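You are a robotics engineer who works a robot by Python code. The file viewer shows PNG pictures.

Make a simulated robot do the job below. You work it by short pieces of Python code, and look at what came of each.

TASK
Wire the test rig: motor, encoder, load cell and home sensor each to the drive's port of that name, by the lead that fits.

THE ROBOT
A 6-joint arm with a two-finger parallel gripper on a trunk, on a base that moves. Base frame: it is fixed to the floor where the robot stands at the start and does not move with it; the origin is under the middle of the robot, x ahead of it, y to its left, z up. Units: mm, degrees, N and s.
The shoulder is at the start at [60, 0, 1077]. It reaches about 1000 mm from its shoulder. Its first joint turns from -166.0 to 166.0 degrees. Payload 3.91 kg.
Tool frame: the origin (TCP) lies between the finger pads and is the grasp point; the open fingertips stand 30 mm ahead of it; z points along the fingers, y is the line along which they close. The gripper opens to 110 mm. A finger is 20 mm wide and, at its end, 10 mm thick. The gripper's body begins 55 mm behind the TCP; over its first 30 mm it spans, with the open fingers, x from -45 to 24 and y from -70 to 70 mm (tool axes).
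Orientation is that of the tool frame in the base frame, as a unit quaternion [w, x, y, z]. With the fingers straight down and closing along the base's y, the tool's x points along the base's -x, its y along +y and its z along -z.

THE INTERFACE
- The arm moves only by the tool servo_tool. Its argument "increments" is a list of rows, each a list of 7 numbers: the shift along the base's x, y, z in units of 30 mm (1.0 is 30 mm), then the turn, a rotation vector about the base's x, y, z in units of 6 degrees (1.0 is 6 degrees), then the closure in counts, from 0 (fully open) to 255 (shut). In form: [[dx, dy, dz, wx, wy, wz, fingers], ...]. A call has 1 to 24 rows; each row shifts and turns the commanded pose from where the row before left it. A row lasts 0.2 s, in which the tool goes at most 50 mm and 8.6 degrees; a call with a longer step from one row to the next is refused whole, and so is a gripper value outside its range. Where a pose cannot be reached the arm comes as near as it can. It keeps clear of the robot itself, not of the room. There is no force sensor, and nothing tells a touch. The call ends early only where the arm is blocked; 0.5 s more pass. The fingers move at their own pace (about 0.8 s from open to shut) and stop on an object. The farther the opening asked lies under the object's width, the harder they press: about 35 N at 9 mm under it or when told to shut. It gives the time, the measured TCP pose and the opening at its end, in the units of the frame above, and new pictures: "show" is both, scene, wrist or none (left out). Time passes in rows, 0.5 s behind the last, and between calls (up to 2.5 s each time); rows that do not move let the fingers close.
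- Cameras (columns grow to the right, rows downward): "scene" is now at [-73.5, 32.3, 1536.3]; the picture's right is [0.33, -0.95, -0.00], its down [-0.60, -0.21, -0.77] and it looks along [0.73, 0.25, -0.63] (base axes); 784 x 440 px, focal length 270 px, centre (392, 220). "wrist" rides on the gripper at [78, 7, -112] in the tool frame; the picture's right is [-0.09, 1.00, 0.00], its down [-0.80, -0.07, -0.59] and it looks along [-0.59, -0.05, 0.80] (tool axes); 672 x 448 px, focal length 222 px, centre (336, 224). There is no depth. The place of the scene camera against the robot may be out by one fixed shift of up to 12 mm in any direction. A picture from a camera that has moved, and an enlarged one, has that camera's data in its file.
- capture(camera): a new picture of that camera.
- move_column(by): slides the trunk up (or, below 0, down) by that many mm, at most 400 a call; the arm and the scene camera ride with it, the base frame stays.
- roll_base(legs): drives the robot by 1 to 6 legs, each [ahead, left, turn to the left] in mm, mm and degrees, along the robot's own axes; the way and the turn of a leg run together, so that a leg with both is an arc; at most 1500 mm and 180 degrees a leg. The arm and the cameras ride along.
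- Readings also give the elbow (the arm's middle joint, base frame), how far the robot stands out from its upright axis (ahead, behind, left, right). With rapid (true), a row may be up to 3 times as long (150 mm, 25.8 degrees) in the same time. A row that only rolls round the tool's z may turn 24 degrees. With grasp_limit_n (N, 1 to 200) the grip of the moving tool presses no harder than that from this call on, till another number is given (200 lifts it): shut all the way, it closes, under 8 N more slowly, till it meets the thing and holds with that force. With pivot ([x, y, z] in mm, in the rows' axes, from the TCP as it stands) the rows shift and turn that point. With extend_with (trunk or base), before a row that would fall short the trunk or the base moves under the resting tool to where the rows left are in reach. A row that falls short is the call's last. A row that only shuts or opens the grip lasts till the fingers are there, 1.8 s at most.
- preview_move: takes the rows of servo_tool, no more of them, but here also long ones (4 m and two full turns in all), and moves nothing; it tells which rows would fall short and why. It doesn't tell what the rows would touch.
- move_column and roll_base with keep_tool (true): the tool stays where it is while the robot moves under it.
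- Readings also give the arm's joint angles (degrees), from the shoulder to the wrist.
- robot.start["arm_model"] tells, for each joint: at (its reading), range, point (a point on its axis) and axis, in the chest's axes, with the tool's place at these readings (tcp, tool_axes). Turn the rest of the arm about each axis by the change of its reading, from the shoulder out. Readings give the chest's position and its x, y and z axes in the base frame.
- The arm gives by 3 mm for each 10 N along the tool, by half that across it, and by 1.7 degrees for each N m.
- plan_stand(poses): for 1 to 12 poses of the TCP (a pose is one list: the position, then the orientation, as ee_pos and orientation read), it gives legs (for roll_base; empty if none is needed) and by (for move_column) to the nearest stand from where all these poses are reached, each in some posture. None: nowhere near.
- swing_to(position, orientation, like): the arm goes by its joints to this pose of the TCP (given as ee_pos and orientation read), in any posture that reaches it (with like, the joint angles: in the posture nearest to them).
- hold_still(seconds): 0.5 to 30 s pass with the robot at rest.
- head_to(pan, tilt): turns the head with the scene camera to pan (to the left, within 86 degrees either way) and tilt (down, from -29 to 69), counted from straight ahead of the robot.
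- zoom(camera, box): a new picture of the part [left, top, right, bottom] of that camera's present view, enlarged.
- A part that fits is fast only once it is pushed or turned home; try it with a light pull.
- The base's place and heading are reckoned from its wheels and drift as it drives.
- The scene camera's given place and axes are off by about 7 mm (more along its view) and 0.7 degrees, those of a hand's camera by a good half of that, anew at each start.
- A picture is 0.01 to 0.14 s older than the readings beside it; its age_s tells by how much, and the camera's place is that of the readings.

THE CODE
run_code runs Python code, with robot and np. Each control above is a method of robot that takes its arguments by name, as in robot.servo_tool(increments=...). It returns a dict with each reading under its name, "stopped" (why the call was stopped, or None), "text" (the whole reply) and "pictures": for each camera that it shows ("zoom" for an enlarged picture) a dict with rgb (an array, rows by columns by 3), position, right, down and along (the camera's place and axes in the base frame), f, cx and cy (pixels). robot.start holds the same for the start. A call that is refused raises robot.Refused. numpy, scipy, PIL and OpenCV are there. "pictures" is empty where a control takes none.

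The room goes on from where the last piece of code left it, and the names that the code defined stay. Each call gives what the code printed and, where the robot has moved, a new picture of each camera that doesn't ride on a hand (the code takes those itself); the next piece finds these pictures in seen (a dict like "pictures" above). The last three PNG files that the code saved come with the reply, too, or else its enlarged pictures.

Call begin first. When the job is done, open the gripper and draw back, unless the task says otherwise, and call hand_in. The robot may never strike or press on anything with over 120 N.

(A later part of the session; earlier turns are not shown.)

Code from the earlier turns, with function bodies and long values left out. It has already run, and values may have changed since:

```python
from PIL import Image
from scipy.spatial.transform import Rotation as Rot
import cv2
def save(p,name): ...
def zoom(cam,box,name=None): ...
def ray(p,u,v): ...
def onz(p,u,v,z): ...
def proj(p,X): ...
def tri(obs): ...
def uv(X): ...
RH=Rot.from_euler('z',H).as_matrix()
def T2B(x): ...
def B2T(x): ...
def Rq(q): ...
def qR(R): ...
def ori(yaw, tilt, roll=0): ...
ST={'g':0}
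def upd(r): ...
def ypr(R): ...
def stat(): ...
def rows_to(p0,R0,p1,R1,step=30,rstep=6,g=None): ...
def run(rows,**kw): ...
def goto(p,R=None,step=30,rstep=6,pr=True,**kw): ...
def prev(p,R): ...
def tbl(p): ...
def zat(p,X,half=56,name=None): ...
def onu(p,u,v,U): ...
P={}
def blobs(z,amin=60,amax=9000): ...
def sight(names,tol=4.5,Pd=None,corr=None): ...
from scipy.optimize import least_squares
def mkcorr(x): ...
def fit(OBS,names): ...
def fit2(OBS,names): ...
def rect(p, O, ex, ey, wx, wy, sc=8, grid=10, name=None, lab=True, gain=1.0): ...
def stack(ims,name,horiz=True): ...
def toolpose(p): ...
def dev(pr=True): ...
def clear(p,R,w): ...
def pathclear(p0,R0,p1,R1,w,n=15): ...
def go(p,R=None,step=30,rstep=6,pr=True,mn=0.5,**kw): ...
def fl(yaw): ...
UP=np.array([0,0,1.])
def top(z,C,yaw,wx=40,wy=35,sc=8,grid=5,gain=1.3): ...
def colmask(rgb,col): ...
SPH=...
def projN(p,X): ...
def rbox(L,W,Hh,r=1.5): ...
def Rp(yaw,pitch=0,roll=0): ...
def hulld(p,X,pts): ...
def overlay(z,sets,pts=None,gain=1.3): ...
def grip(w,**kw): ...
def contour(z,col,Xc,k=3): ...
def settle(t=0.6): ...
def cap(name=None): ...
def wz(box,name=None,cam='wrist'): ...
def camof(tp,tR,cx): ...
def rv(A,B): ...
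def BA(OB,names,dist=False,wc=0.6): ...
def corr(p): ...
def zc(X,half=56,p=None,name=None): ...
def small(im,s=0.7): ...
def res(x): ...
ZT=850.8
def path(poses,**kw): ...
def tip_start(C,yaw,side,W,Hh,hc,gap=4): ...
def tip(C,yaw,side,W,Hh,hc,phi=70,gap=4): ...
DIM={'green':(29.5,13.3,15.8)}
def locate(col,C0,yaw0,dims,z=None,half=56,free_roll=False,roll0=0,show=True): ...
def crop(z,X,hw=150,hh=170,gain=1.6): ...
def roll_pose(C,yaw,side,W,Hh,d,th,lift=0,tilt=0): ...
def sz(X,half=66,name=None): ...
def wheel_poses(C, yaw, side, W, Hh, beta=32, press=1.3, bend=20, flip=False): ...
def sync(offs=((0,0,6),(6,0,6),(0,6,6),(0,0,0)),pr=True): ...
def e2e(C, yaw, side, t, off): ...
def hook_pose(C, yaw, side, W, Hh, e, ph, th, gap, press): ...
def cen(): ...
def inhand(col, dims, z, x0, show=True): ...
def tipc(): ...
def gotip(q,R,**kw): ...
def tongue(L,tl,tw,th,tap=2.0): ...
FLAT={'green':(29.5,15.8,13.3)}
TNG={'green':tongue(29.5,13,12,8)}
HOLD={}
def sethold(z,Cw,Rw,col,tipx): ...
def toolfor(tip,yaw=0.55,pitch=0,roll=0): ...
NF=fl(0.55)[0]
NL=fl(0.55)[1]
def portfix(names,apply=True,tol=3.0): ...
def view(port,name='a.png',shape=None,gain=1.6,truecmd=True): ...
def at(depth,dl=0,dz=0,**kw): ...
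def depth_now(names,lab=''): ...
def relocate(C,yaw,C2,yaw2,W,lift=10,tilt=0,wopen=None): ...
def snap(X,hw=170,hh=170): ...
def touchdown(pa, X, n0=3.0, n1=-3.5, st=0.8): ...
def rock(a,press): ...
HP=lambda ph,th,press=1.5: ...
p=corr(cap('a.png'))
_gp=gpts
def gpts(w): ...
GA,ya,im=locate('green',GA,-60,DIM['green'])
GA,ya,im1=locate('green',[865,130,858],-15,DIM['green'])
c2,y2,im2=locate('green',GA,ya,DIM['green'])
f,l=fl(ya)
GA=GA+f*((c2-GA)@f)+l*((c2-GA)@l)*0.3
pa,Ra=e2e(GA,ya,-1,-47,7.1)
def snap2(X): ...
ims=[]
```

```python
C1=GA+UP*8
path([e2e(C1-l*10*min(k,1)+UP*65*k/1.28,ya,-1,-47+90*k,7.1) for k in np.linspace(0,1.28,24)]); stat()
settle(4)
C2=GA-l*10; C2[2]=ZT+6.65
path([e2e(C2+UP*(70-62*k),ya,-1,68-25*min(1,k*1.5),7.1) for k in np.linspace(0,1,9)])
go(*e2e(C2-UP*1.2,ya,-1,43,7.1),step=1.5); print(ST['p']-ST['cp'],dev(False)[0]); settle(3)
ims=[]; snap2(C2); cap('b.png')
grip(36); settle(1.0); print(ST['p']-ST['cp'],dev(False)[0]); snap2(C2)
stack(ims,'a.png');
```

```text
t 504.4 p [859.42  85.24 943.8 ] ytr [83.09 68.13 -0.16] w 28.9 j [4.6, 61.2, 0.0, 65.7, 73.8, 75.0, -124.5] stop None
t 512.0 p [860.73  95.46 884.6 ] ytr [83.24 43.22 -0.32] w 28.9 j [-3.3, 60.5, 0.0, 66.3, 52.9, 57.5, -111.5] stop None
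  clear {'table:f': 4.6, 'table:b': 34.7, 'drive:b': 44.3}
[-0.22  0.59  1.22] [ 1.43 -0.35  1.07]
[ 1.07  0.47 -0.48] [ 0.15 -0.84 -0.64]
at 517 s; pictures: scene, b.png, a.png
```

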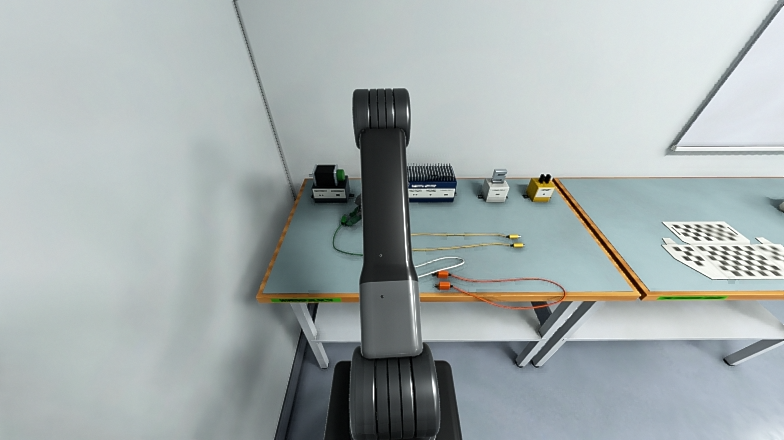

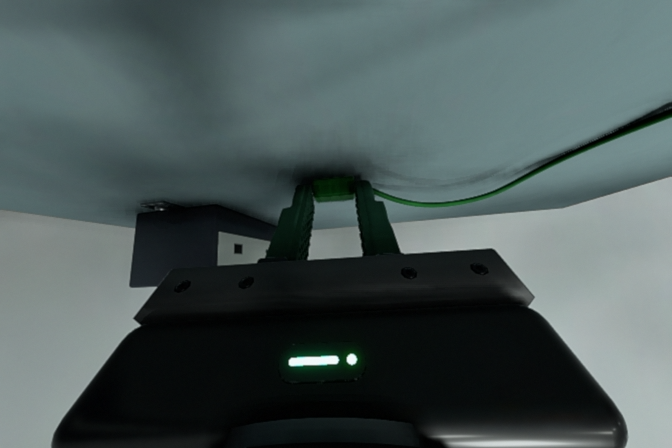

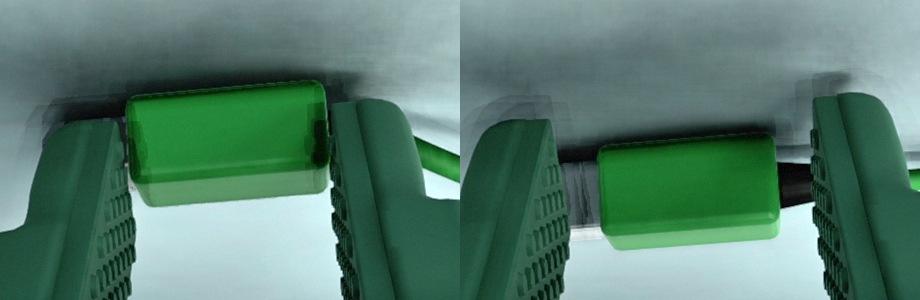

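```python
go(ST['cp']-ST['cR'][:,2]*15+UP*15,step=8,pr=False); grip(44)
gotip([GA[0],GA[1],ZT+45],ori(ya+45,15),pr=False)
gotip([GA[0],GA[1],ZT+30],ori(ya,0),pr=False); sync(); settle()
GA,ya,im=locate('green',GA,ya,DIM['green']); im.save('b.png'); grip(19.9); gap=ST['w']; f,l=fl(ya); print(gap)
def path(poses,mn=0.3,**kw):
    rows=[]; p0,R0=ST['cp'],ST['cR']
    for p,R in poses:
        p=np.array(p,float); c=pathclear(p0,R0,p,R,ST['w'],4)
        if min(c.values())<mn or min([v for k,v in c.items() if k.endswith(':b')]+[99])<4: raise RuntimeError('clearance '+str(c))
        rows+=rows_to(p0,R0,p,R); p0,R0=p,R
    r=run(rows,**kw); ST['cp'],ST['cR']=p0.copy(),R0.copy()
    if r['stopped']: raise RuntimeError('stopped '+str(r['stopped']))
    return r
HP=lambda ph,th,press=1.5: hook_pose(GA,ya,-1,13.3,15.8,4.8,ph,th,gap,press)
pa,Ra=HP(0,26,2.0); X=GA-l*6-f*6
go(pa+UP*20,Ra,pr=False); go(pa+UP*5,step=4,pr=False); go(pa,step=1,pr=False,mn=-1)
ims=[]; snap(X); print(ST['p']-ST['cp'],dev(False)[0])
path([HP(a,t,2.0) for a,t in zip(np.linspace(0,16,5)[1:],np.linspace(26,28,5)[1:])],mn=-1); snap(X); print(ST['p']-ST['cp'],dev(False)[0])
stack(ims,'a.png');
```

```text
sync [-0.97  0.16 -0.46] [0.3  0.26 0.19] [-0.26  0.1   0.2 ]
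green at [869.4  138.54] 858.7 yaw -5.3 roll 0.0 med 1.03
19.8
[-1.22 -0.94  1.88] [-0.4  -0.08  0.79]
[0.11 0.15 0.35] [ 0.46 -1.08  0.31]
at 533 s; pictures: scene, b.png, a.png
```

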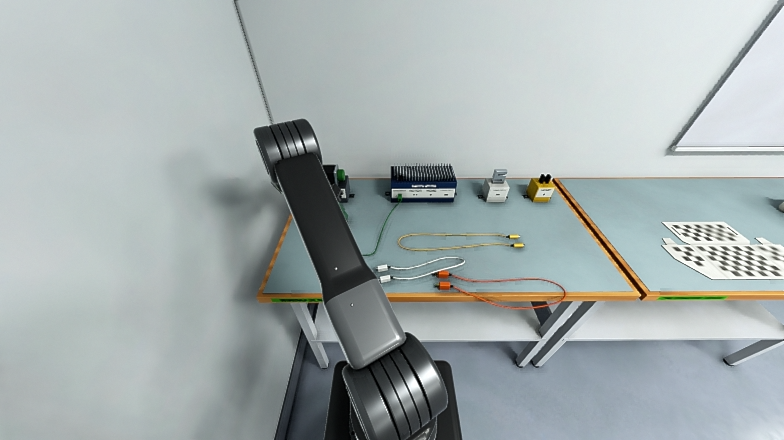

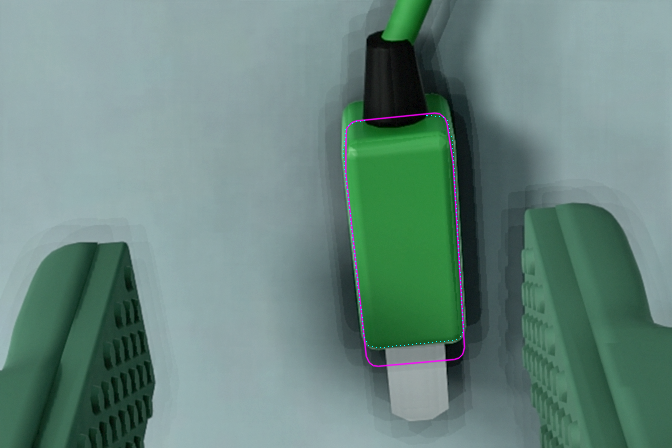

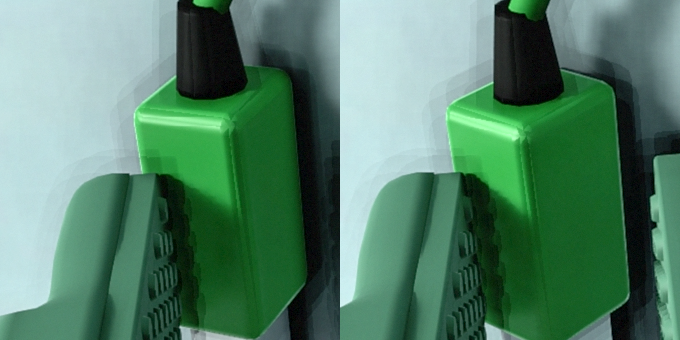

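```python
ims=[]; X=GA-l*8-f*8
for a0,a1,th,pr_ in [(16,25,28,2.0),(25,33,28,1.9),(33,39,27,1.9)]:
    path([HP(a,th,pr_) for a in np.linspace(a0,a1,4)[1:]],mn=-1.5); snap(X); print(a1,ST['p']-ST['cp'],dev(False)[0],ST['w'])
stack(ims,'a.png');
```

```text
25 [-0.51 -0.02  1.51] [ 0.48 -1.06  0.25] 20.6
33 [ 0.67 -1.43  1.69] [-0.83  0.45 -0.12] 20.6
39 [-0.24  0.29 -0.44] [-0.31 -0.5   0.02] 20.7
at 536 s; pictures: scene, a.png
```

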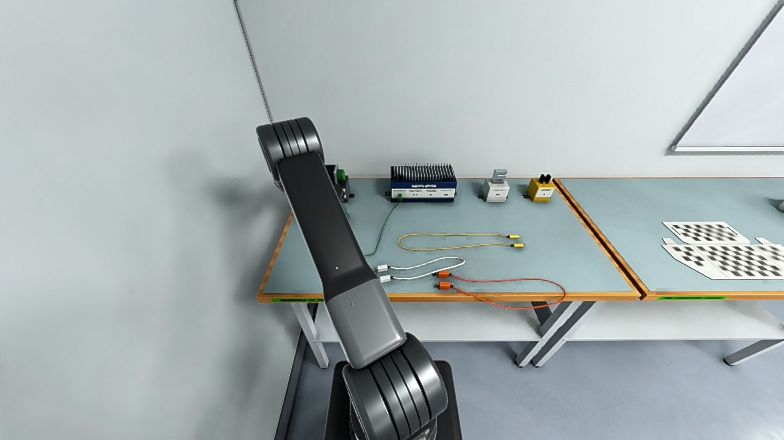

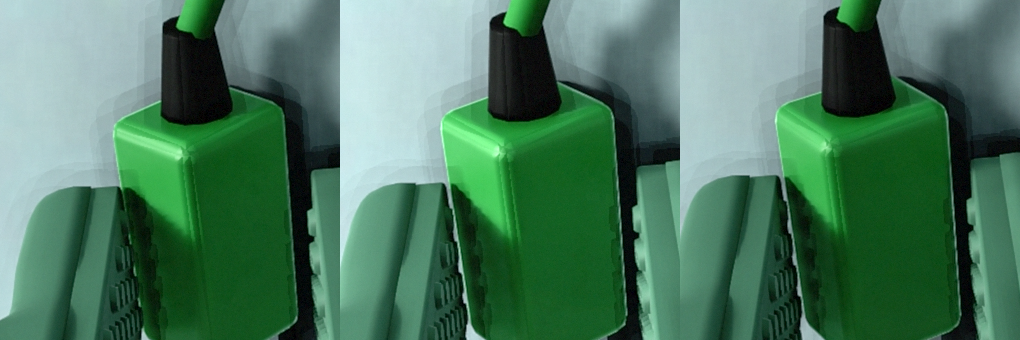

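```python
ims=[]
grip(0,grasp_limit_n=4); settle(0.8); print(ST['w']); snap(X)
q=tipc(); print(q[2]-ZT); q=q-l*5
if ST['w']>16.3:
    gotip([q[0],q[1],ZT+10.5],ori(ya,0),rstep=3,step=1,mn=-1.5); snap(X-l*5)
stack(ims,'a.png');
```

```text
19.4
8.905138120637844
t 542.2 p [867.92 129.55 890.6 ] ytr [-5.55  0.08 -0.14] w 17.5 j [-21.4, 60.1, 0.0, 62.9, -0.2, 56.9, 27.3] stop None
  clear {'table:f': 0.8, 'mbase:b': 47.4, 'table:b': 53.7}
at 542 s; pictures: scene, a.png
```

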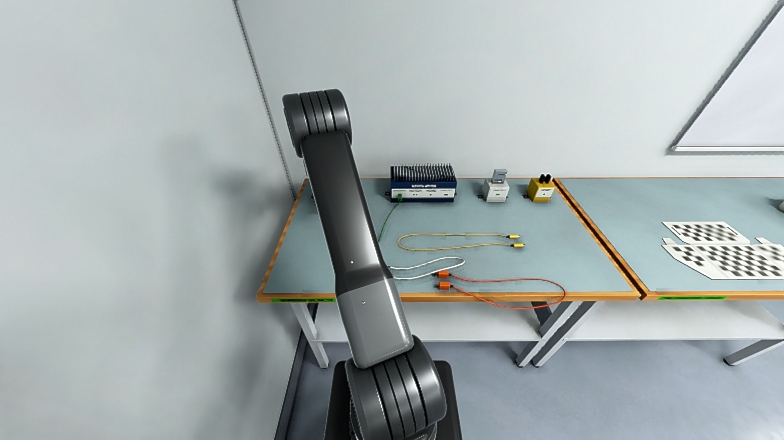

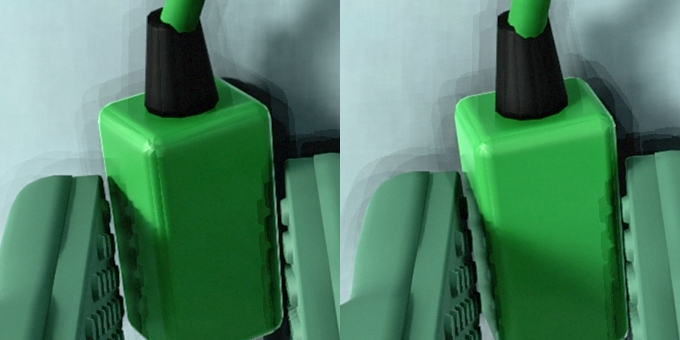

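```python
ims=[]; X=X-l*5
gotip([q[0],q[1],ZT+5],ori(ya,0),step=1,pr=False); gotip([q[0],q[1],ZT+2.2],ori(ya,0),step=1,pr=False); print(ST['w'],ST['p']-ST['cp']); snap(X)
def caged_tilt(yaw,W,tilt,back=0.0,h0=1.6):
    f,l=fl(yaw); q=tipc()
    grip(W+3.2); settle(0.5); print('caged',ST['w'])
    path([(np.array([q[0],q[1],ZT+h0+10*np.sin(np.radians(t))])-f*t/tilt*back-ori(yaw,t)[:,2]*30,ori(yaw,t)) for t in np.linspace(3,tilt,8)])
assert ST['w']<16.5
caged_tilt(ya,15.9,22,back=5.0); snap(X)
grip(0,grasp_limit_n=4); settle(0.6); print(ST['w']); grip(0,grasp_limit_n=35); settle(0.5); print(ST['w']); snap(X)
stack(ims,'a.png');
```

```text
15.7 [-0.4   0.34  1.7 ]
caged 18.6
15.8
14.9
at 552 s; pictures: scene, a.png
```

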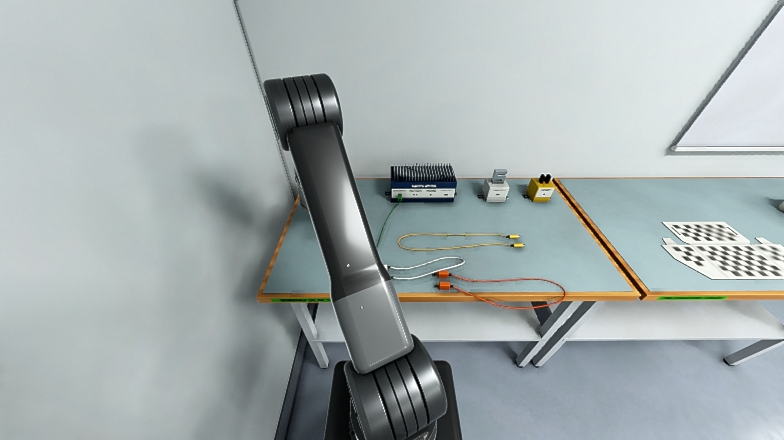

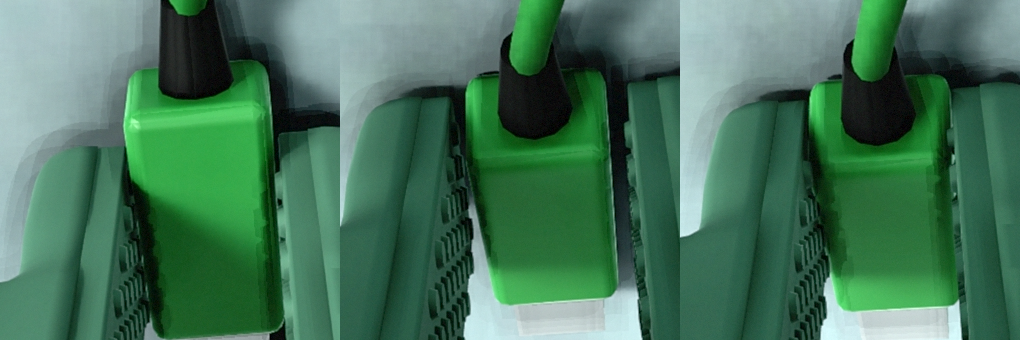

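```python
def trim(z,c,C0,yaw,frac=0.3):
    f,l=fl(yaw); dv=proj(z,C0+f*10)-proj(z,C0); dv/=np.linalg.norm(dv); s=c@dv
    return c[s>s.min()+frac*(s.max()-s.min())]
def fit_held(col,tipx,name='a.png',gain=1.8):
    L,W,Hh=FLAT[col]; q=tipc(); C0=np.array([q[0],q[1],ZT+Hh/2]); z=zc(C0+fl(ypr(ST['cR'])[0])[0]*5,56); yaw=ypr(z['tR'])[0]
    c=trim(z,contour(z,col,C0),C0,yaw); B=rbox(L,W,Hh)@Rp(yaw).T
    s=least_squares(lambda x:hulld(z,B+[x[0],x[1],C0[2]],c)+0.5,C0[:2],loss='cauchy',f_scale=1.5)
    Cw=np.array([*s.x,C0[2]]); Rw=Rp(yaw); sethold(z,Cw,Rw,col,tipx); print('held',z['tR'].T@(Cw-z['tp']),'med',np.median(abs(s.fun)),ypr(z['tR']),'tipz',(z['tp']+z['tR'][:,2]*30)[2]-ZT)
    T=TNG[col] if isinstance(TNG[col],list) else [TNG[col]]
    im=overlay(z,[B+Cw]+[t@Rw.T+Cw for t in T],c,gain)
    if name: im.save(name)
    return im
im1=fit_held('green',29.5/2+13,None)
PORT=P['m_enc'].copy(); MN=['m_A','m_B','d_enc','d_mA','d_mB','d_home']
print(pathclear(*toolfor(PORT+NF*14),*toolfor(PORT+NF*14),15,1))
go(ST['cp']+UP*35,step=8,pr=False)
go(*toolfor(PORT-NF*45),step=12,rstep=5,pr=False); at(-16,step=8); settle()
portfix(['m_enc']+MN); at(-15); settle(); portfix(['m_enc']+MN)
z,im2=view(PORT,None); stack([im1,im2],'a.png');
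```

```text
held [-4.81 -0.01 30.21] med 0.5145244035359156 [-5.37 22.14  0.27] tipz 5.0314483942850075
{'mbase:f': 6.5, 'motor:b': 17.2, 'motor:f': 17.5}
portfix ['m_A', 'm_B', 'd_mA', 'd_mB'] d [-0.77 -0.71 -0.53] true-cmd [-0.76 -0.99 -1.08] [-0.14 -0.23  0.02] res [-0.13  0.97  0.18  0.92 -0.08 -2.1  -0.03 -2.18]
portfix ['m_enc', 'm_A', 'm_B', 'd_mA', 'd_mB'] d [ 0.02 -0.06 -0.21] true-cmd [-0.16  0.26  0.13] [-0.08 -0.18 -0.  ] res [-0.15  0.18 -0.21  0.1   0.38 -0.11  0.01 -0.14  0.   -0.06]
at 558 s; pictures: scene, a.png
```

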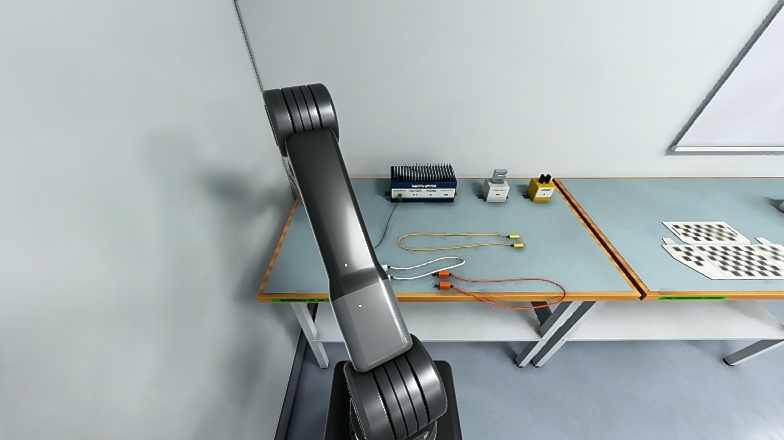

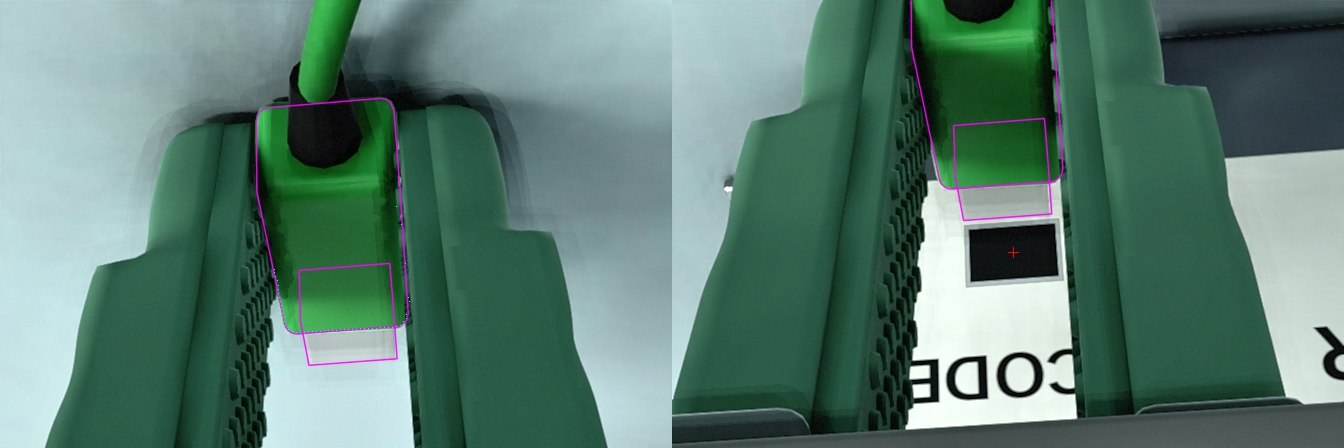

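```python
def tview(tp):
    cp=ST['cp']; ST['cp']=tp; z,im=view(PORT,None); ST['cp']=cp; return im.crop((170,0,510,448))
at(-3); settle(); portfix(MN); at(-2); ims=[]
for dep in (-1,3,6):
    at(dep,step=1); settle(0.5); tp,d_=depth_now(MN,dep); ims.append(tview(tp))
stack(ims,'a.png');
```

```text
portfix ['m_A', 'm_B'] d [ 0.35 -0.84  0.15] true-cmd [ 0.97 -0.71  0.43] [ 0.31 -0.09  0.05] res [-0.03  0.03 -0.01 -0.01]
-1 tip depth -1.30 lat -0.09 up -0.20 pitch -0.52 n 1 w 14.8
3 tip depth 2.85 lat 0.31 up -0.25 pitch -0.54 n 2 w 14.8
6 tip depth 5.27 lat 0.12 up -0.93 pitch -0.77 n 1 w 14.8
at 565 s; pictures: scene, a.png
```

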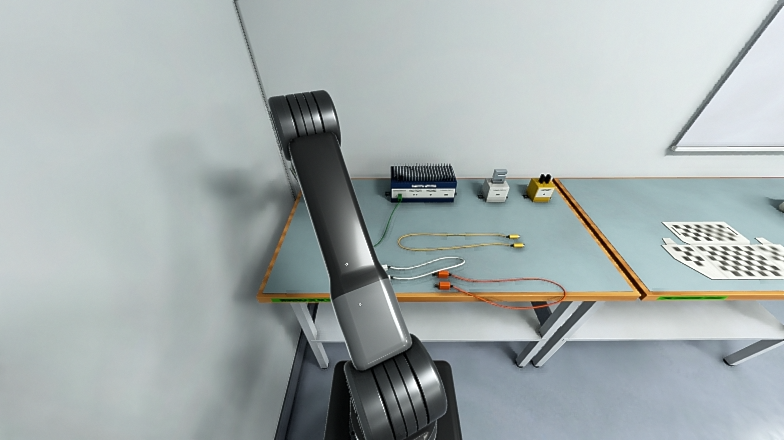

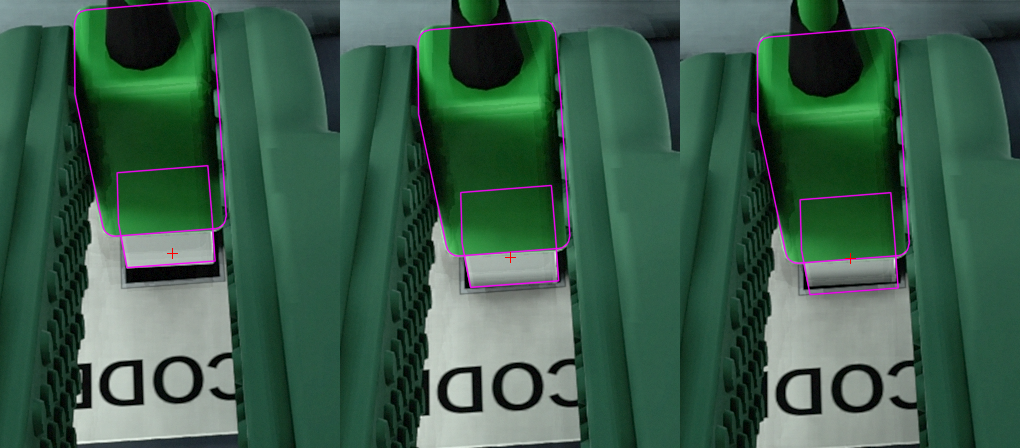

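```python
ims=[]
for dep in (12,15.5,17,18.5,14.5,12.5):
    at(dep,step=1,mn=-4); settle(0.5); tp,d_=depth_now(MN,dep)
    if dep in (12,15.5,18.5,12.5): ims.append(tview(tp))
stack(ims,'a.png');
```

```text
Traceback (most recent call last):
  File "code72", line 4, in <module>
    at(dep,step=1,mn=-4); settle(0.5); tp,d_=depth_now(MN,dep)
                                             ~~~~~~~~~^^^^^^^^
  File "code46", line 8, in depth_now
    s=least_squares(res,np.zeros(3),loss='soft_l1'); z=list(zs.values())[0]; tp=z['tp']+s.x
                                                       ~~~~~~~~~~~~~~~~~^^^
IndexError: list index out of range
at 567 s; pictures: scene, 1387_zoom.png, 1388_zoom.png, 1389_zoom.png
```

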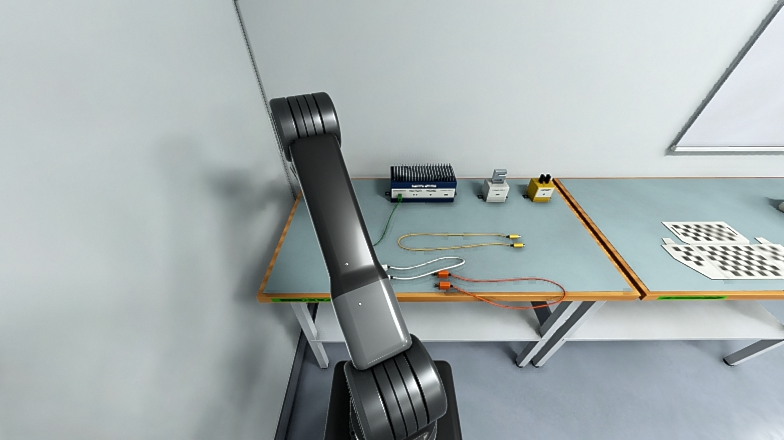

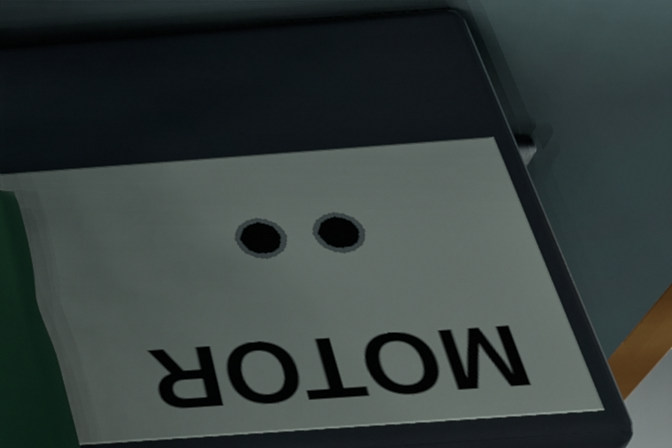

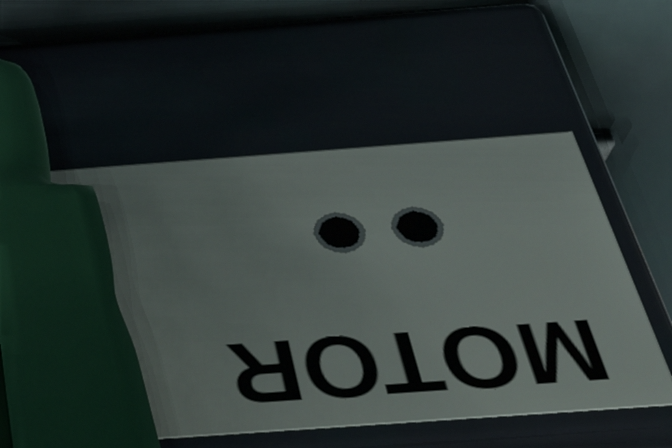

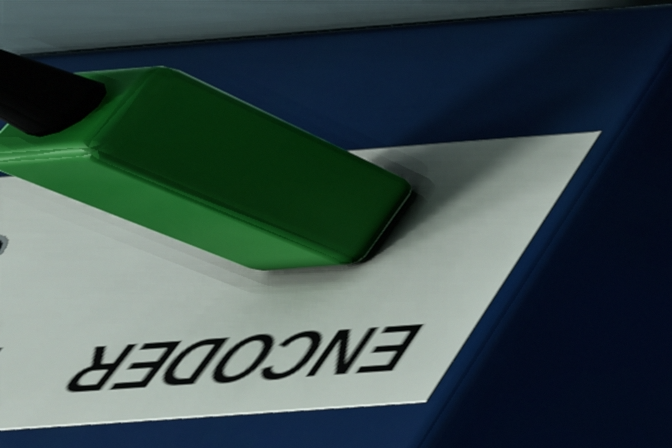

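```python
def blobs(z,amin=60,amax=9000):
    g=cv2.GaussianBlur(z['rgb'].astype(np.float32).mean(2),(0,0),0.8); out=[]
    bg=cv2.morphologyEx(g,cv2.MORPH_CLOSE,np.ones((85,85)))
    m=((g<0.38*bg)&(bg>45)).astype(np.uint8)
    n,lab,st,ce=cv2.connectedComponentsWithStats(m)
    for i in range(1,n):
        a=st[i,4]
        if a<amin or a>amax: continue
        x,y,w,h=st[i,:4]
        if x<12 or y<12 or x+w>660 or y+h>436: continue
        mm=(lab==i).astype(np.uint8); hull=cv2.convexHull(cv2.findNonZero(mm))
        if a/max(1,cv2.contourArea(hull))<0.93: continue
        ring=cv2.dilate(mm,np.ones((9,9)))-cv2.dilate(mm,np.ones((5,5)))
        if np.percentile((g/bg)[ring>0],3)<0.45: continue
        out.append((ce[i][0],ce[i][1],a))
    return out
def depth_now(names,lab=''):
    o=sight(names,tol=4.5,corr=corr); zs={n:corr(z) for n,(z,u,v) in o.items()}
    def res(d):
        out=[]
        for n,(z,u,v) in o.items(): out+=list((proj(zs[n],P[n]-d)-[u+.5,v+.5])/0.6)
        return np.array(out+list(d/[3,1,0.5]))
    s=least_squares(res,np.zeros(3),loss='soft_l1'); z=list(zs.values())[0] if o else corr(cap()); tp=z['tp']+s.x
    Rw=z['tR']@HOLD['R']; tipw=tp+z['tR']@HOLD['c']+Rw[:,0]*HOLD['tipx']; e=tipw-PORT
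    print(lab,'tip depth %.2f lat %.2f up %.2f'%(e@NF,e@NL,e[2]),'pitch %.2f'%np.degrees(np.arcsin(Rw[2,0])),'n',len(o),'w',ST['w']); return tp,e@NF
ims=[]
for dep in (12,15.5,17,18.5,14.5,12.5):
    at(dep,step=1,mn=-4); settle(0.5); tp,d_=depth_now(MN,dep)
    if dep in (12,15.5,18.5,12.5): ims.append(tview(tp))
stack(ims,'a.png');
```

```text
12 tip depth 8.83 lat -0.08 up -0.69 pitch -1.01 n 2 w 14.8
15.5 tip depth 12.45 lat 0.15 up -0.99 pitch -1.03 n 2 w 14.8
17 tip depth 13.36 lat 0.03 up -0.80 pitch -1.06 n 2 w 14.8
18.5 tip depth 14.42 lat 0.22 up -1.23 pitch -1.24 n 2 w 14.8
14.5 tip depth 14.01 lat 0.05 up -0.92 pitch -0.73 n 2 w 14.8
12.5 tip depth 14.14 lat 0.10 up -1.01 pitch -0.55 n 2 w 14.8
at 575 s; pictures: scene, a.png
```

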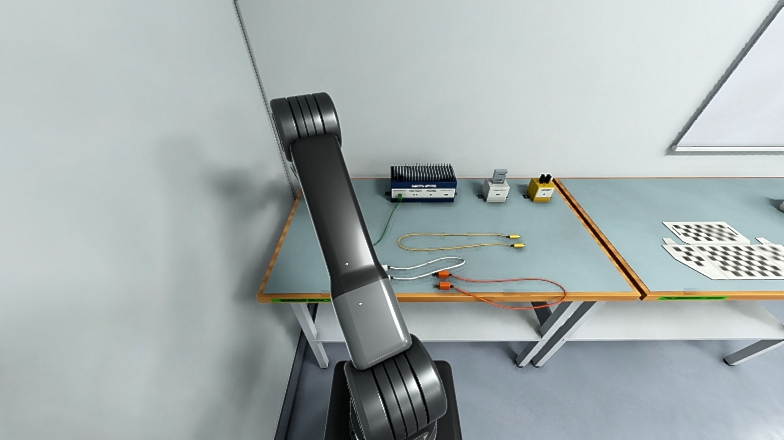

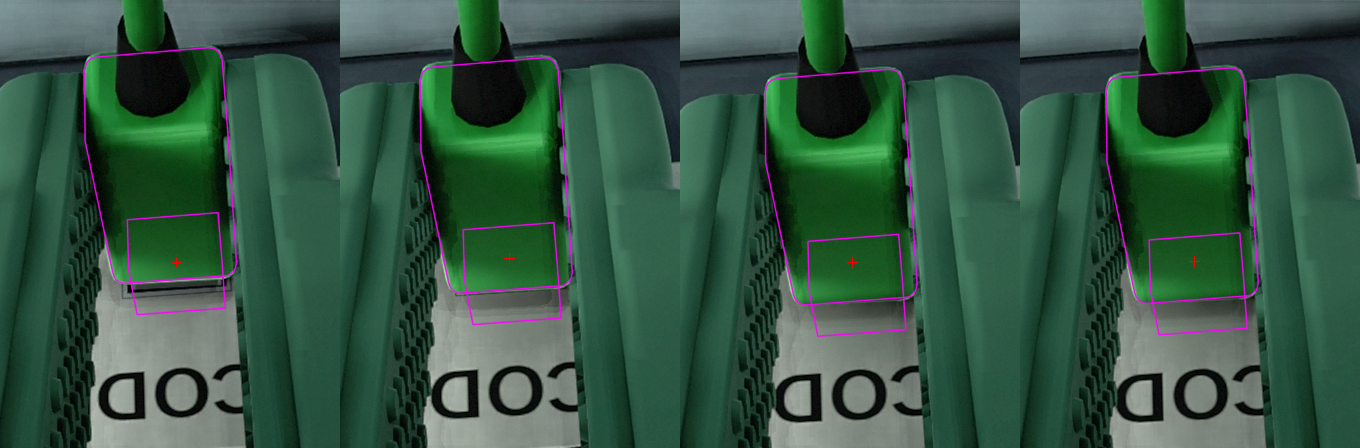

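```python
for dep in (19,20,14.6):
    at(dep,step=1,mn=-4); settle(0.5); tp,d_=depth_now(MN,dep)
def release_back(W,dep):
    at(dep,step=1,mn=-4); grip(W+14); settle(0.5)
    go(ST['cp']-NF*5+UP*14,step=4,pr=False,mn=-4); go(ST['cp']-NF*20+UP*40,step=10,pr=False); grip(70)
release_back(16,14.5)
go([925,120,1010],ori(45,8),pr=False); settle()
zc(PORT-NF*10,56,name='a.png')
go([800,-120,1080],ori(0,-5),pr=False); grip(110); settle(); p=corr(cap('b.png'))
```

```text
19 tip depth 14.60 lat 0.26 up -1.27 pitch -1.20 n 2 w 14.8
20 tip depth 14.67 lat 0.28 up -1.32 pitch -1.22 n 2 w 14.8
14.6 tip depth 14.69 lat 0.28 up -1.14 pitch -0.78 n 2 w 14.8
at 592 s; pictures: scene, a.png, b.png
```

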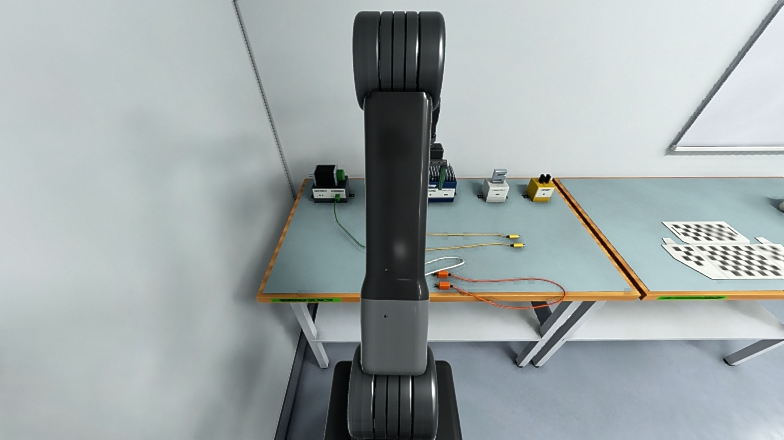

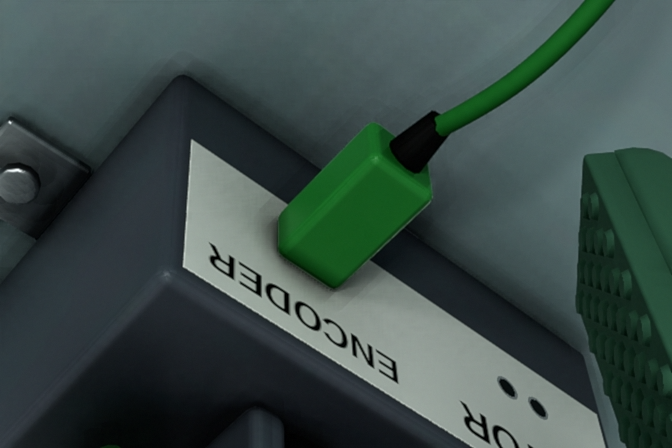

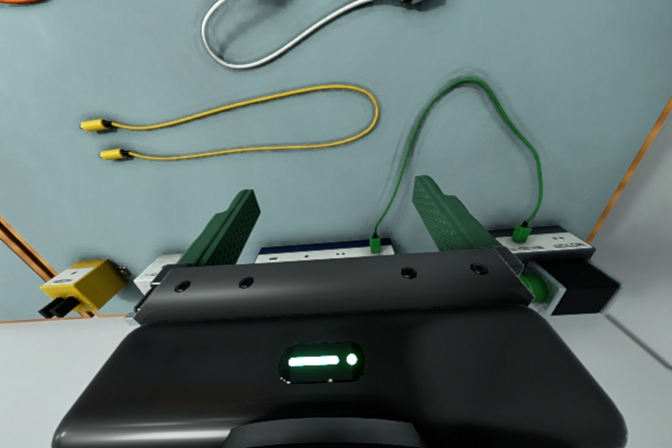

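```python
OFF=np.zeros(3)
def upd(r):
    ST['r']=r; ST['p']=B2T(r['ee_pos'])+OFF; ST['R']=RH.T@Rq(r['orientation']); ST['w']=r['grip_width']; return r
def tbl(p):
    p=dict(p)
    for k in ['position','right','down','along']: p[k]=B2T(p[k])
    p['position']=p['position']+OFF
    return p
def resync():
    settle(); a,b=toolpose(cap()); ST['cp']=(a+ST['p'])/2; ST['cR']=b; sync()
def register(views,names):
    global RH,OFF
    obs=[]
    for pos,o3 in views:
        go(pos,ori(*o3),pr=False); settle(); p=corr(cap())
        # coarse shift from the blob pattern
        best=None; cand=[]
        for n in names:
            u,v=proj(p,P[n])
            if not(20<u<650 and 20<v<265): continue
            z=zc(P[n],56,p); cand.append((n,z,blobs(z)))
        for n,z,bl in cand:
            for b in bl:
                dd=onu(z,b[0]+.5,b[1]+.5,P[n][0])-P[n]
                if np.linalg.norm(dd)>16: continue
                m=[]
                for n2,z2,bl2 in cand:
                    e=[np.linalg.norm(onu(z2,c[0]+.5,c[1]+.5,P[n2][0])-P[n2]-dd) for c in bl2]
                    if e and min(e)<3.5: c=bl2[int(np.argmin(e))]; m.append((n2,z2,c[0]+.5,c[1]+.5))
                if best is None or len(m)>len(best): best=m
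        print(pos,[m[0] for m in best]); obs+=best
    c0=np.array([978,-200,0.])
    def tr(x,X): return Rot.from_euler('z',x[2],degrees=True).apply(X-c0)+c0+[x[0],x[1],x[3]]
    s=least_squares(lambda x:np.concatenate([(proj(z,tr(x,P[n]))-[u,v])/z['f']*np.linalg.norm(P[n]-z['position']) for n,z,u,v in obs]+[[x[3]]]),np.zeros(4),loss='soft_l1',f_scale=0.6)
    x=s.x; print('reg',x,'rms',s.fun.std())
    Rz=Rot.from_euler('z',x[2],degrees=True).as_matrix(); t=np.array([x[0],x[1],0])
    inv=lambda X: Rz.T@(X-c0-t)+c0
    OFF=inv(OFF); RH=RH@Rz; ST['cp']=inv(ST['cp']); ST['cR']=Rz.T@ST['cR']; upd(ST['r'])
go([760,-60,1080],ori(0,10),pr=False)
r=upd(robot.roll_base(legs=[[0,-330,0]])); print(r['text'])
resync(); stat()
register([([860,-180,1000],(0,22,0)),([860,-330,1010],(0,20,0)),([880,-280,1010],(-25,18,0))],['d_lc','d_home','d_mA','d_mB','l_lc','m_A','m_B'])
p=corr(cap('a.png'))
```

```text
t: 595.6
ee_pos: [843.2, 148.4, 1079.8]
orientation: [0.081, -0.323, 0.943, 0.026]
grip_width: 109.7
joint angles: [-5.8, 27.2, 0.0, 88.4, -1.4, 54.7, 6.8]
elbow: [550.7, -36.3, 1481.3]
trunk travel left (down, up): [-492.0, 48.0]
robot x, y, heading: [398.8, -178.6, 38.1]
stands out: [590.0, 280.0, 280.0, 280.0]
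chest position: [393.7, -178.6, 1076.3]
chest axes: [[0.7864, 0.6178, -0.001], [-0.6178, 0.7864, -0.0005], [0.0004, 0.001, 1.0]]
head pan, tilt: [-0.1, 42.0]
sync [0.04 0.6  0.15] [0.44 0.47 1.01] [-0.07 -0.1  -0.01]
t 598.8 p [ 759.9  -397.52 1079.4 ] ytr [ 0.2   9.65 -0.15] w 109.7 j [-5.7, 27.2, 0.0, 88.5, -1.4, 54.6, 6.8] stop None
[860, -180, 1000] ['d_lc', 'd_home', 'd_mA', 'd_mB', 'l_lc']
[860, -330, 1010] ['d_lc', 'd_home', 'd_mA', 'd_mB']
[880, -280, 1010] ['d_lc', 'd_home', 'd_mA', 'd_mB', 'l_lc']
reg [-3.05 -8.11  0.18  0.24] rms 0.3057379666740611
at 607 s; pictures: scene, a.png
```

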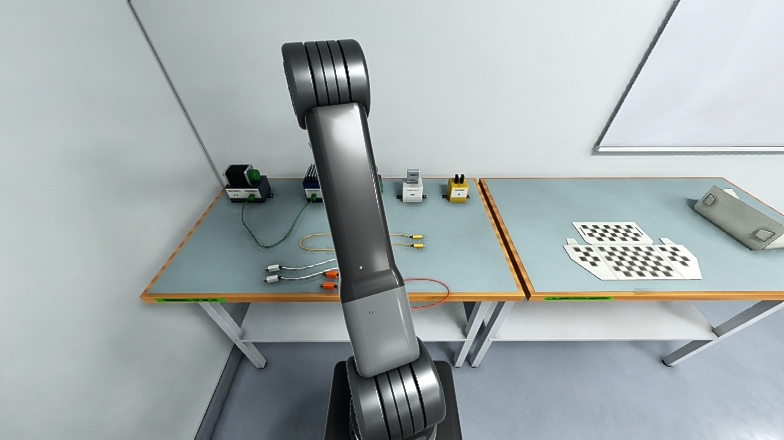

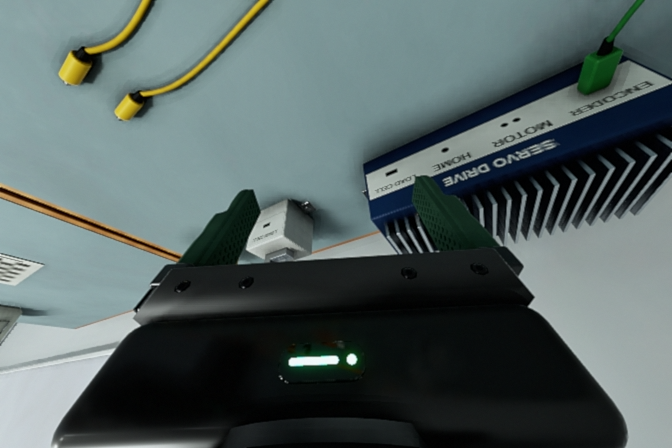

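```python
go([840,-560,1000],ori(0,22),pr=False); settle(); p=corr(cap())
z=zc([983,-625,890],70,p,'b.png'); bl=blobs(z); c=[onu(z,b[0]+.5,b[1]+.5,982.6) for b in bl]; print(c)
P['h_home']=min(c,key=lambda x:abs(x[2]-890)+abs(x[1]+625)*0.2)
OB3=[]
for pos,o3 in [([840,-560,1000],(0,22,0)),([900,-622,940],(0,22,0)),([880,-520,1010],(-35,15,0)),([880,-640,1000],(35,18,0)),([900,-446,940],(0,22,0)),([870,-400,1000],(0,20,0))]:
    go(pos,ori(*o3),pr=False); settle(); o=sight(['h_home','l_lc','d_lc','d_home'],corr=corr); OB3.append(o); print(list(o))
def res(x):
    out=[]; Q=dict(P); Q['h_home']=x[:3]; Q['l_lc']=x[3:6]
    for o,d_ in zip(OB3,x[6:].reshape(-1,3)):
        for n,(z,u,v) in o.items(): out+=list((proj(corr(z),Q[n]-d_)-[u+.5,v+.5])/0.6)
        out+=list(d_/0.6)
    return np.array(out+list((x[3:6]-P['l_lc'])/0.3))
s=least_squares(res,np.r_[P['h_home'],P['l_lc'],np.zeros(3*len(OB3))],loss='soft_l1'); print(s.x[:6],P['l_lc'],s.x[6:].reshape(-1,3))
P['h_home']=s.x[:3].copy(); P['l_lc']=s.x[3:6].copy()
go([770,-440,1000],ori(-30,10),pr=False); grip(60); go([775,-455,930],ori(-88,5),pr=False); settle(); y1=zc([775,-470,857],64,name='a.png')
go([760,-470,950],ori(0,5),pr=False); settle(); y2=zc([775,-470,857],64)
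stack([top(z,[775,-470,ZT+6],-90,40,35,9) for z in (y1,y2)],'c.png');
```

```text
[array([ 982.6 , -687.89,  863.14]), array([ 982.6 , -692.  ,  863.85]), array([ 982.6 , -696.21,  865.62]), array([ 982.6, -662.7,  870. ]), array([ 982.6 , -687.51,  873.94]), array([ 982.6 , -691.7 ,  874.57]), array([ 982.6 , -696.09,  875.52]), array([ 982.6 , -700.42,  877.87]), array([ 982.6 , -683.26,  883.43]), array([ 982.6 , -687.19,  884.37]), array([ 982.6 , -625.57,  889.95]), array([ 982.6 , -691.32,  885.35]), array([ 982.6 , -695.64,  886.89]), array([ 982.6 , -700.35,  888.13]), array([ 982.6 , -705.07,  890.67]), array([ 982.6 , -682.9 ,  893.57]), array([ 982.6 , -682.59,  903.64]), array([ 982.6 , -677.35,  928.98]), array([ 982.6 , -689.76,  928.45])]
['h_home', 'l_lc', 'd_lc', 'd_home']
['h_home', 'l_lc']
['h_home', 'l_lc']
['h_home', 'l_lc']
['h_home', 'l_lc', 'd_lc', 'd_home']
['h_home', 'l_lc', 'd_lc', 'd_home']
[ 982.65 -625.86  890.    981.1  -446.05  889.94] [ 980.92 -445.69  890.09] [[ 0.22 -0.19 -0.  ]
 [ 0.14  0.67  0.15]
 [-0.01  0.25  0.12]
 [ 0.12  0.29 -0.04]
 [-0.33  0.46  1.2 ]
 [-0.13  0.3   0.63]]
at 633 s; pictures: scene, b.png, a.png, c.png
```

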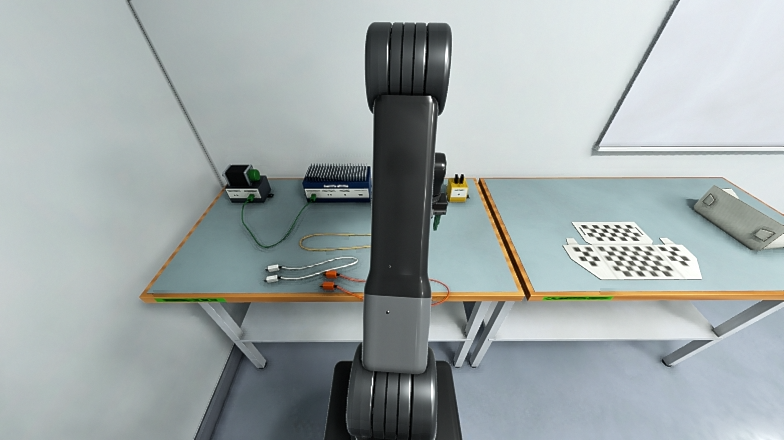

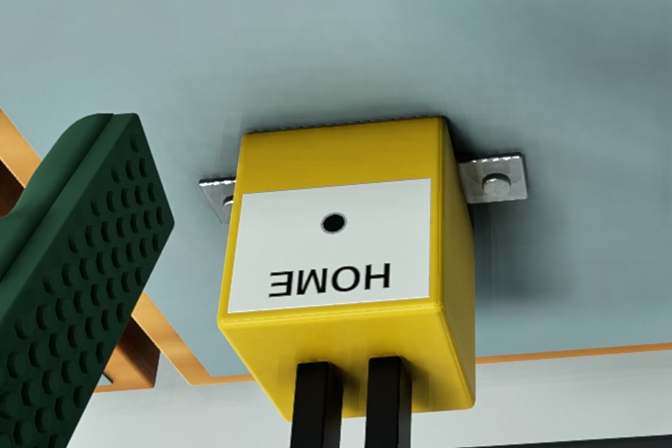

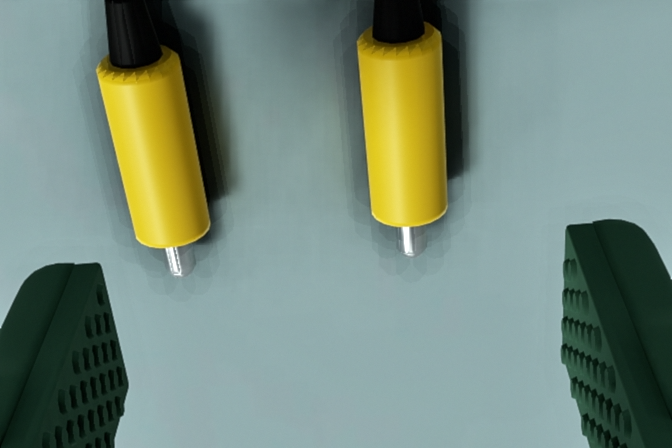

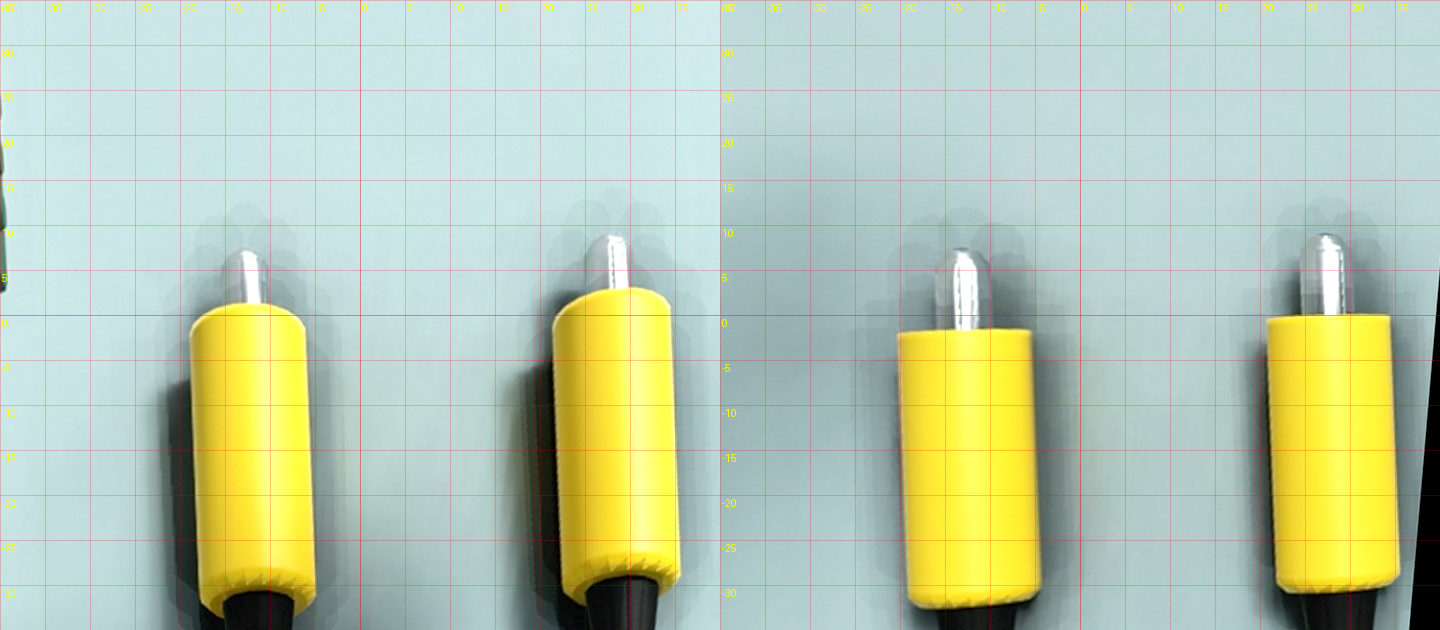

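```python
def cyl(x0,x1,r,y=0,z=0,n=24):
    a=np.linspace(0,2*np.pi,n,endpoint=False); return np.concatenate([np.column_stack([np.full(n,x),y+r*np.cos(a),z+r*np.sin(a)]) for x in (x0,x1)])
def pin(x0,ln,r,y=0):
    return np.concatenate([cyl(x0,x0+ln-r,r,y),SPH*r+[x0+ln-r,y,0]])
FLAT['yellow']=(30,13,13); TNG['yellow']=pin(15,9,2.75)
_rbox=rbox
def rbox(L,W,Hh,r=1.5):
    if (L,W,Hh)==(30,13,13): return cyl(-15,15,6.5)
    return _rbox(L,W,Hh,r)
def locate(col,C0,yaw0,dims,z=None,half=56,free_roll=False,roll0=0,behind=True):
    C0=np.array(C0,float); z=zc(C0,half) if z is None else z; c=contour(z,col,C0); B=rbox(*dims)
    m=c.mean(0); q=onz(z,m[0],m[1],C0[2])
    if behind and abs(((ypr(z['tR'])[0]-yaw0)+180)%360-180)<50: c=trim(z,c,q,yaw0,0.2)
    def pose(x):
        R=Rp(x[2],0,x[3] if free_roll else roll0); X=B@R.T; return X+[x[0],x[1],ZT-X[:,2].min()], ZT-X[:,2].min()
    best=None
    for dy in (0,-20,20):
      for df in (0,-3):
        q2=q+fl(yaw0)[0]*df
        s=least_squares(lambda x:hulld(z,pose(x)[0],c)+0.5,[q2[0],q2[1],yaw0+dy,roll0],loss='cauchy',f_scale=1.5)
        if best is None or s.cost<best.cost: best=s
    x=best.x; X,zz=pose(x); print(col,'at',x[:2],round(zz,1),'yaw %.1f roll %.1f'%(x[2],x[3]),'med %.2f'%np.median(abs(best.fun)))
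    return np.array([x[0],x[1],zz]),x[2],overlay(z,[X],c)
ZT=850.5
def pick_round(C,yaw,tilt=16,back=3):
    grip(30); f,l=fl(yaw); h=ZT+1.5+10*np.sin(np.radians(tilt))
    gotip([C[0],C[1],h+40],ori(yaw,tilt),pr=False); gotip(np.array([C[0],C[1],h+20])-f*back,ori(yaw,tilt),pr=False,step=10); sync(); settle()
    C,yaw,im=locate('yellow',C,yaw,FLAT['yellow']); f,l=fl(yaw)
    gotip(np.array([C[0],C[1],h+10])-f*back,ori(yaw,tilt),pr=False,step=5); gotip(np.array([C[0],C[1],h])-f*back,ori(yaw,tilt),pr=False,step=3)
    grip(0,grasp_limit_n=6); settle(0.5); grip(0,grasp_limit_n=35); settle(0.5); print('w',ST['w'],ST['p']-ST['cp'])
    im2=fit_held('yellow',24,None); stack([im,im2],'a.png')
pick_round(np.array([746.7,-455.2,857]),-88)
```

```text
sync [-0.1   0.95 -0.28] [0.36 0.52 0.57] [-0.07  0.08 -0.22]
yellow at [ 746.59 -453.07] 857.0 yaw -88.3 roll 0.0 med 0.38
w 11.4 [-0.73 -0.42  0.51]
held [-4.18  0.35 29.06] med 0.689231675946278 [-88.23  16.19  -0.16] tipz 4.429733452222536
at 649 s; pictures: scene, a.png
```

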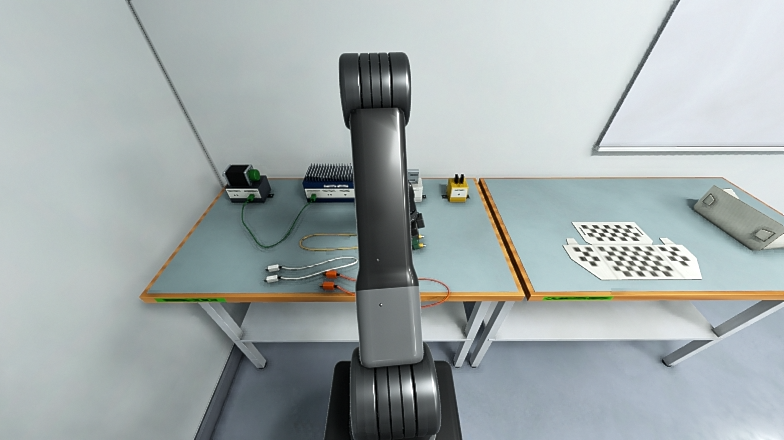

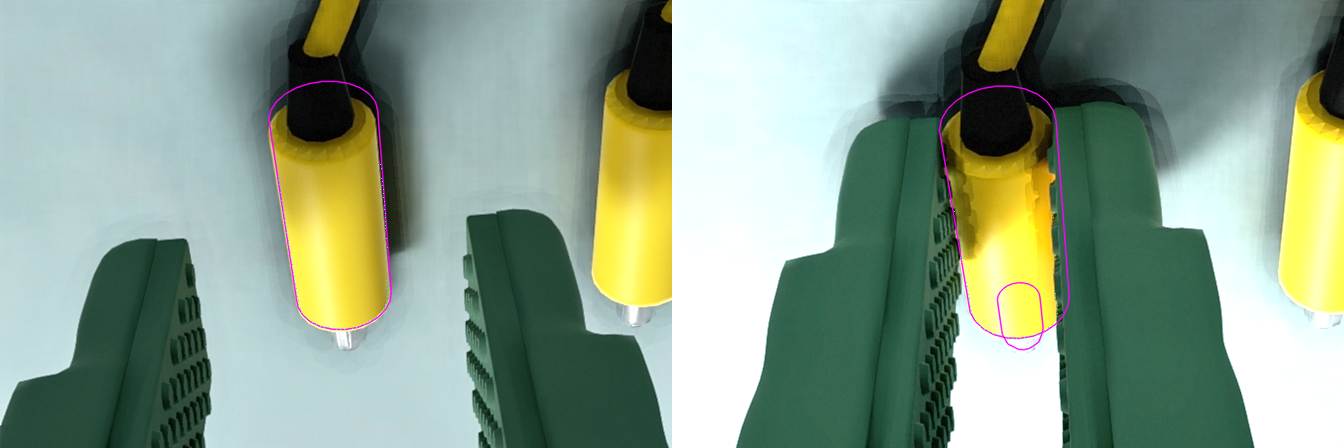

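```python
q=tipc(); z=zc(np.array([q[0],q[1]-5,857]),56)
m=colmask(z['rgb'],'yellow')
a=Image.fromarray(z['rgb']).crop((220,40,460,400)).resize((480,720),Image.LANCZOS); b=Image.fromarray((m*255).astype(np.uint8)).convert('RGB').crop((220,40,460,400)).resize((480,720))
stack([a,b],'a.png'); print(z['rgb'][300,345],z['rgb'][250,345],z['rgb'][300,315],z['rgb'][200,290])
```

```text
[214 191  42] [209 183  34] [228 210  65] [47 41  4]
at 649 s; pictures: a.png
```

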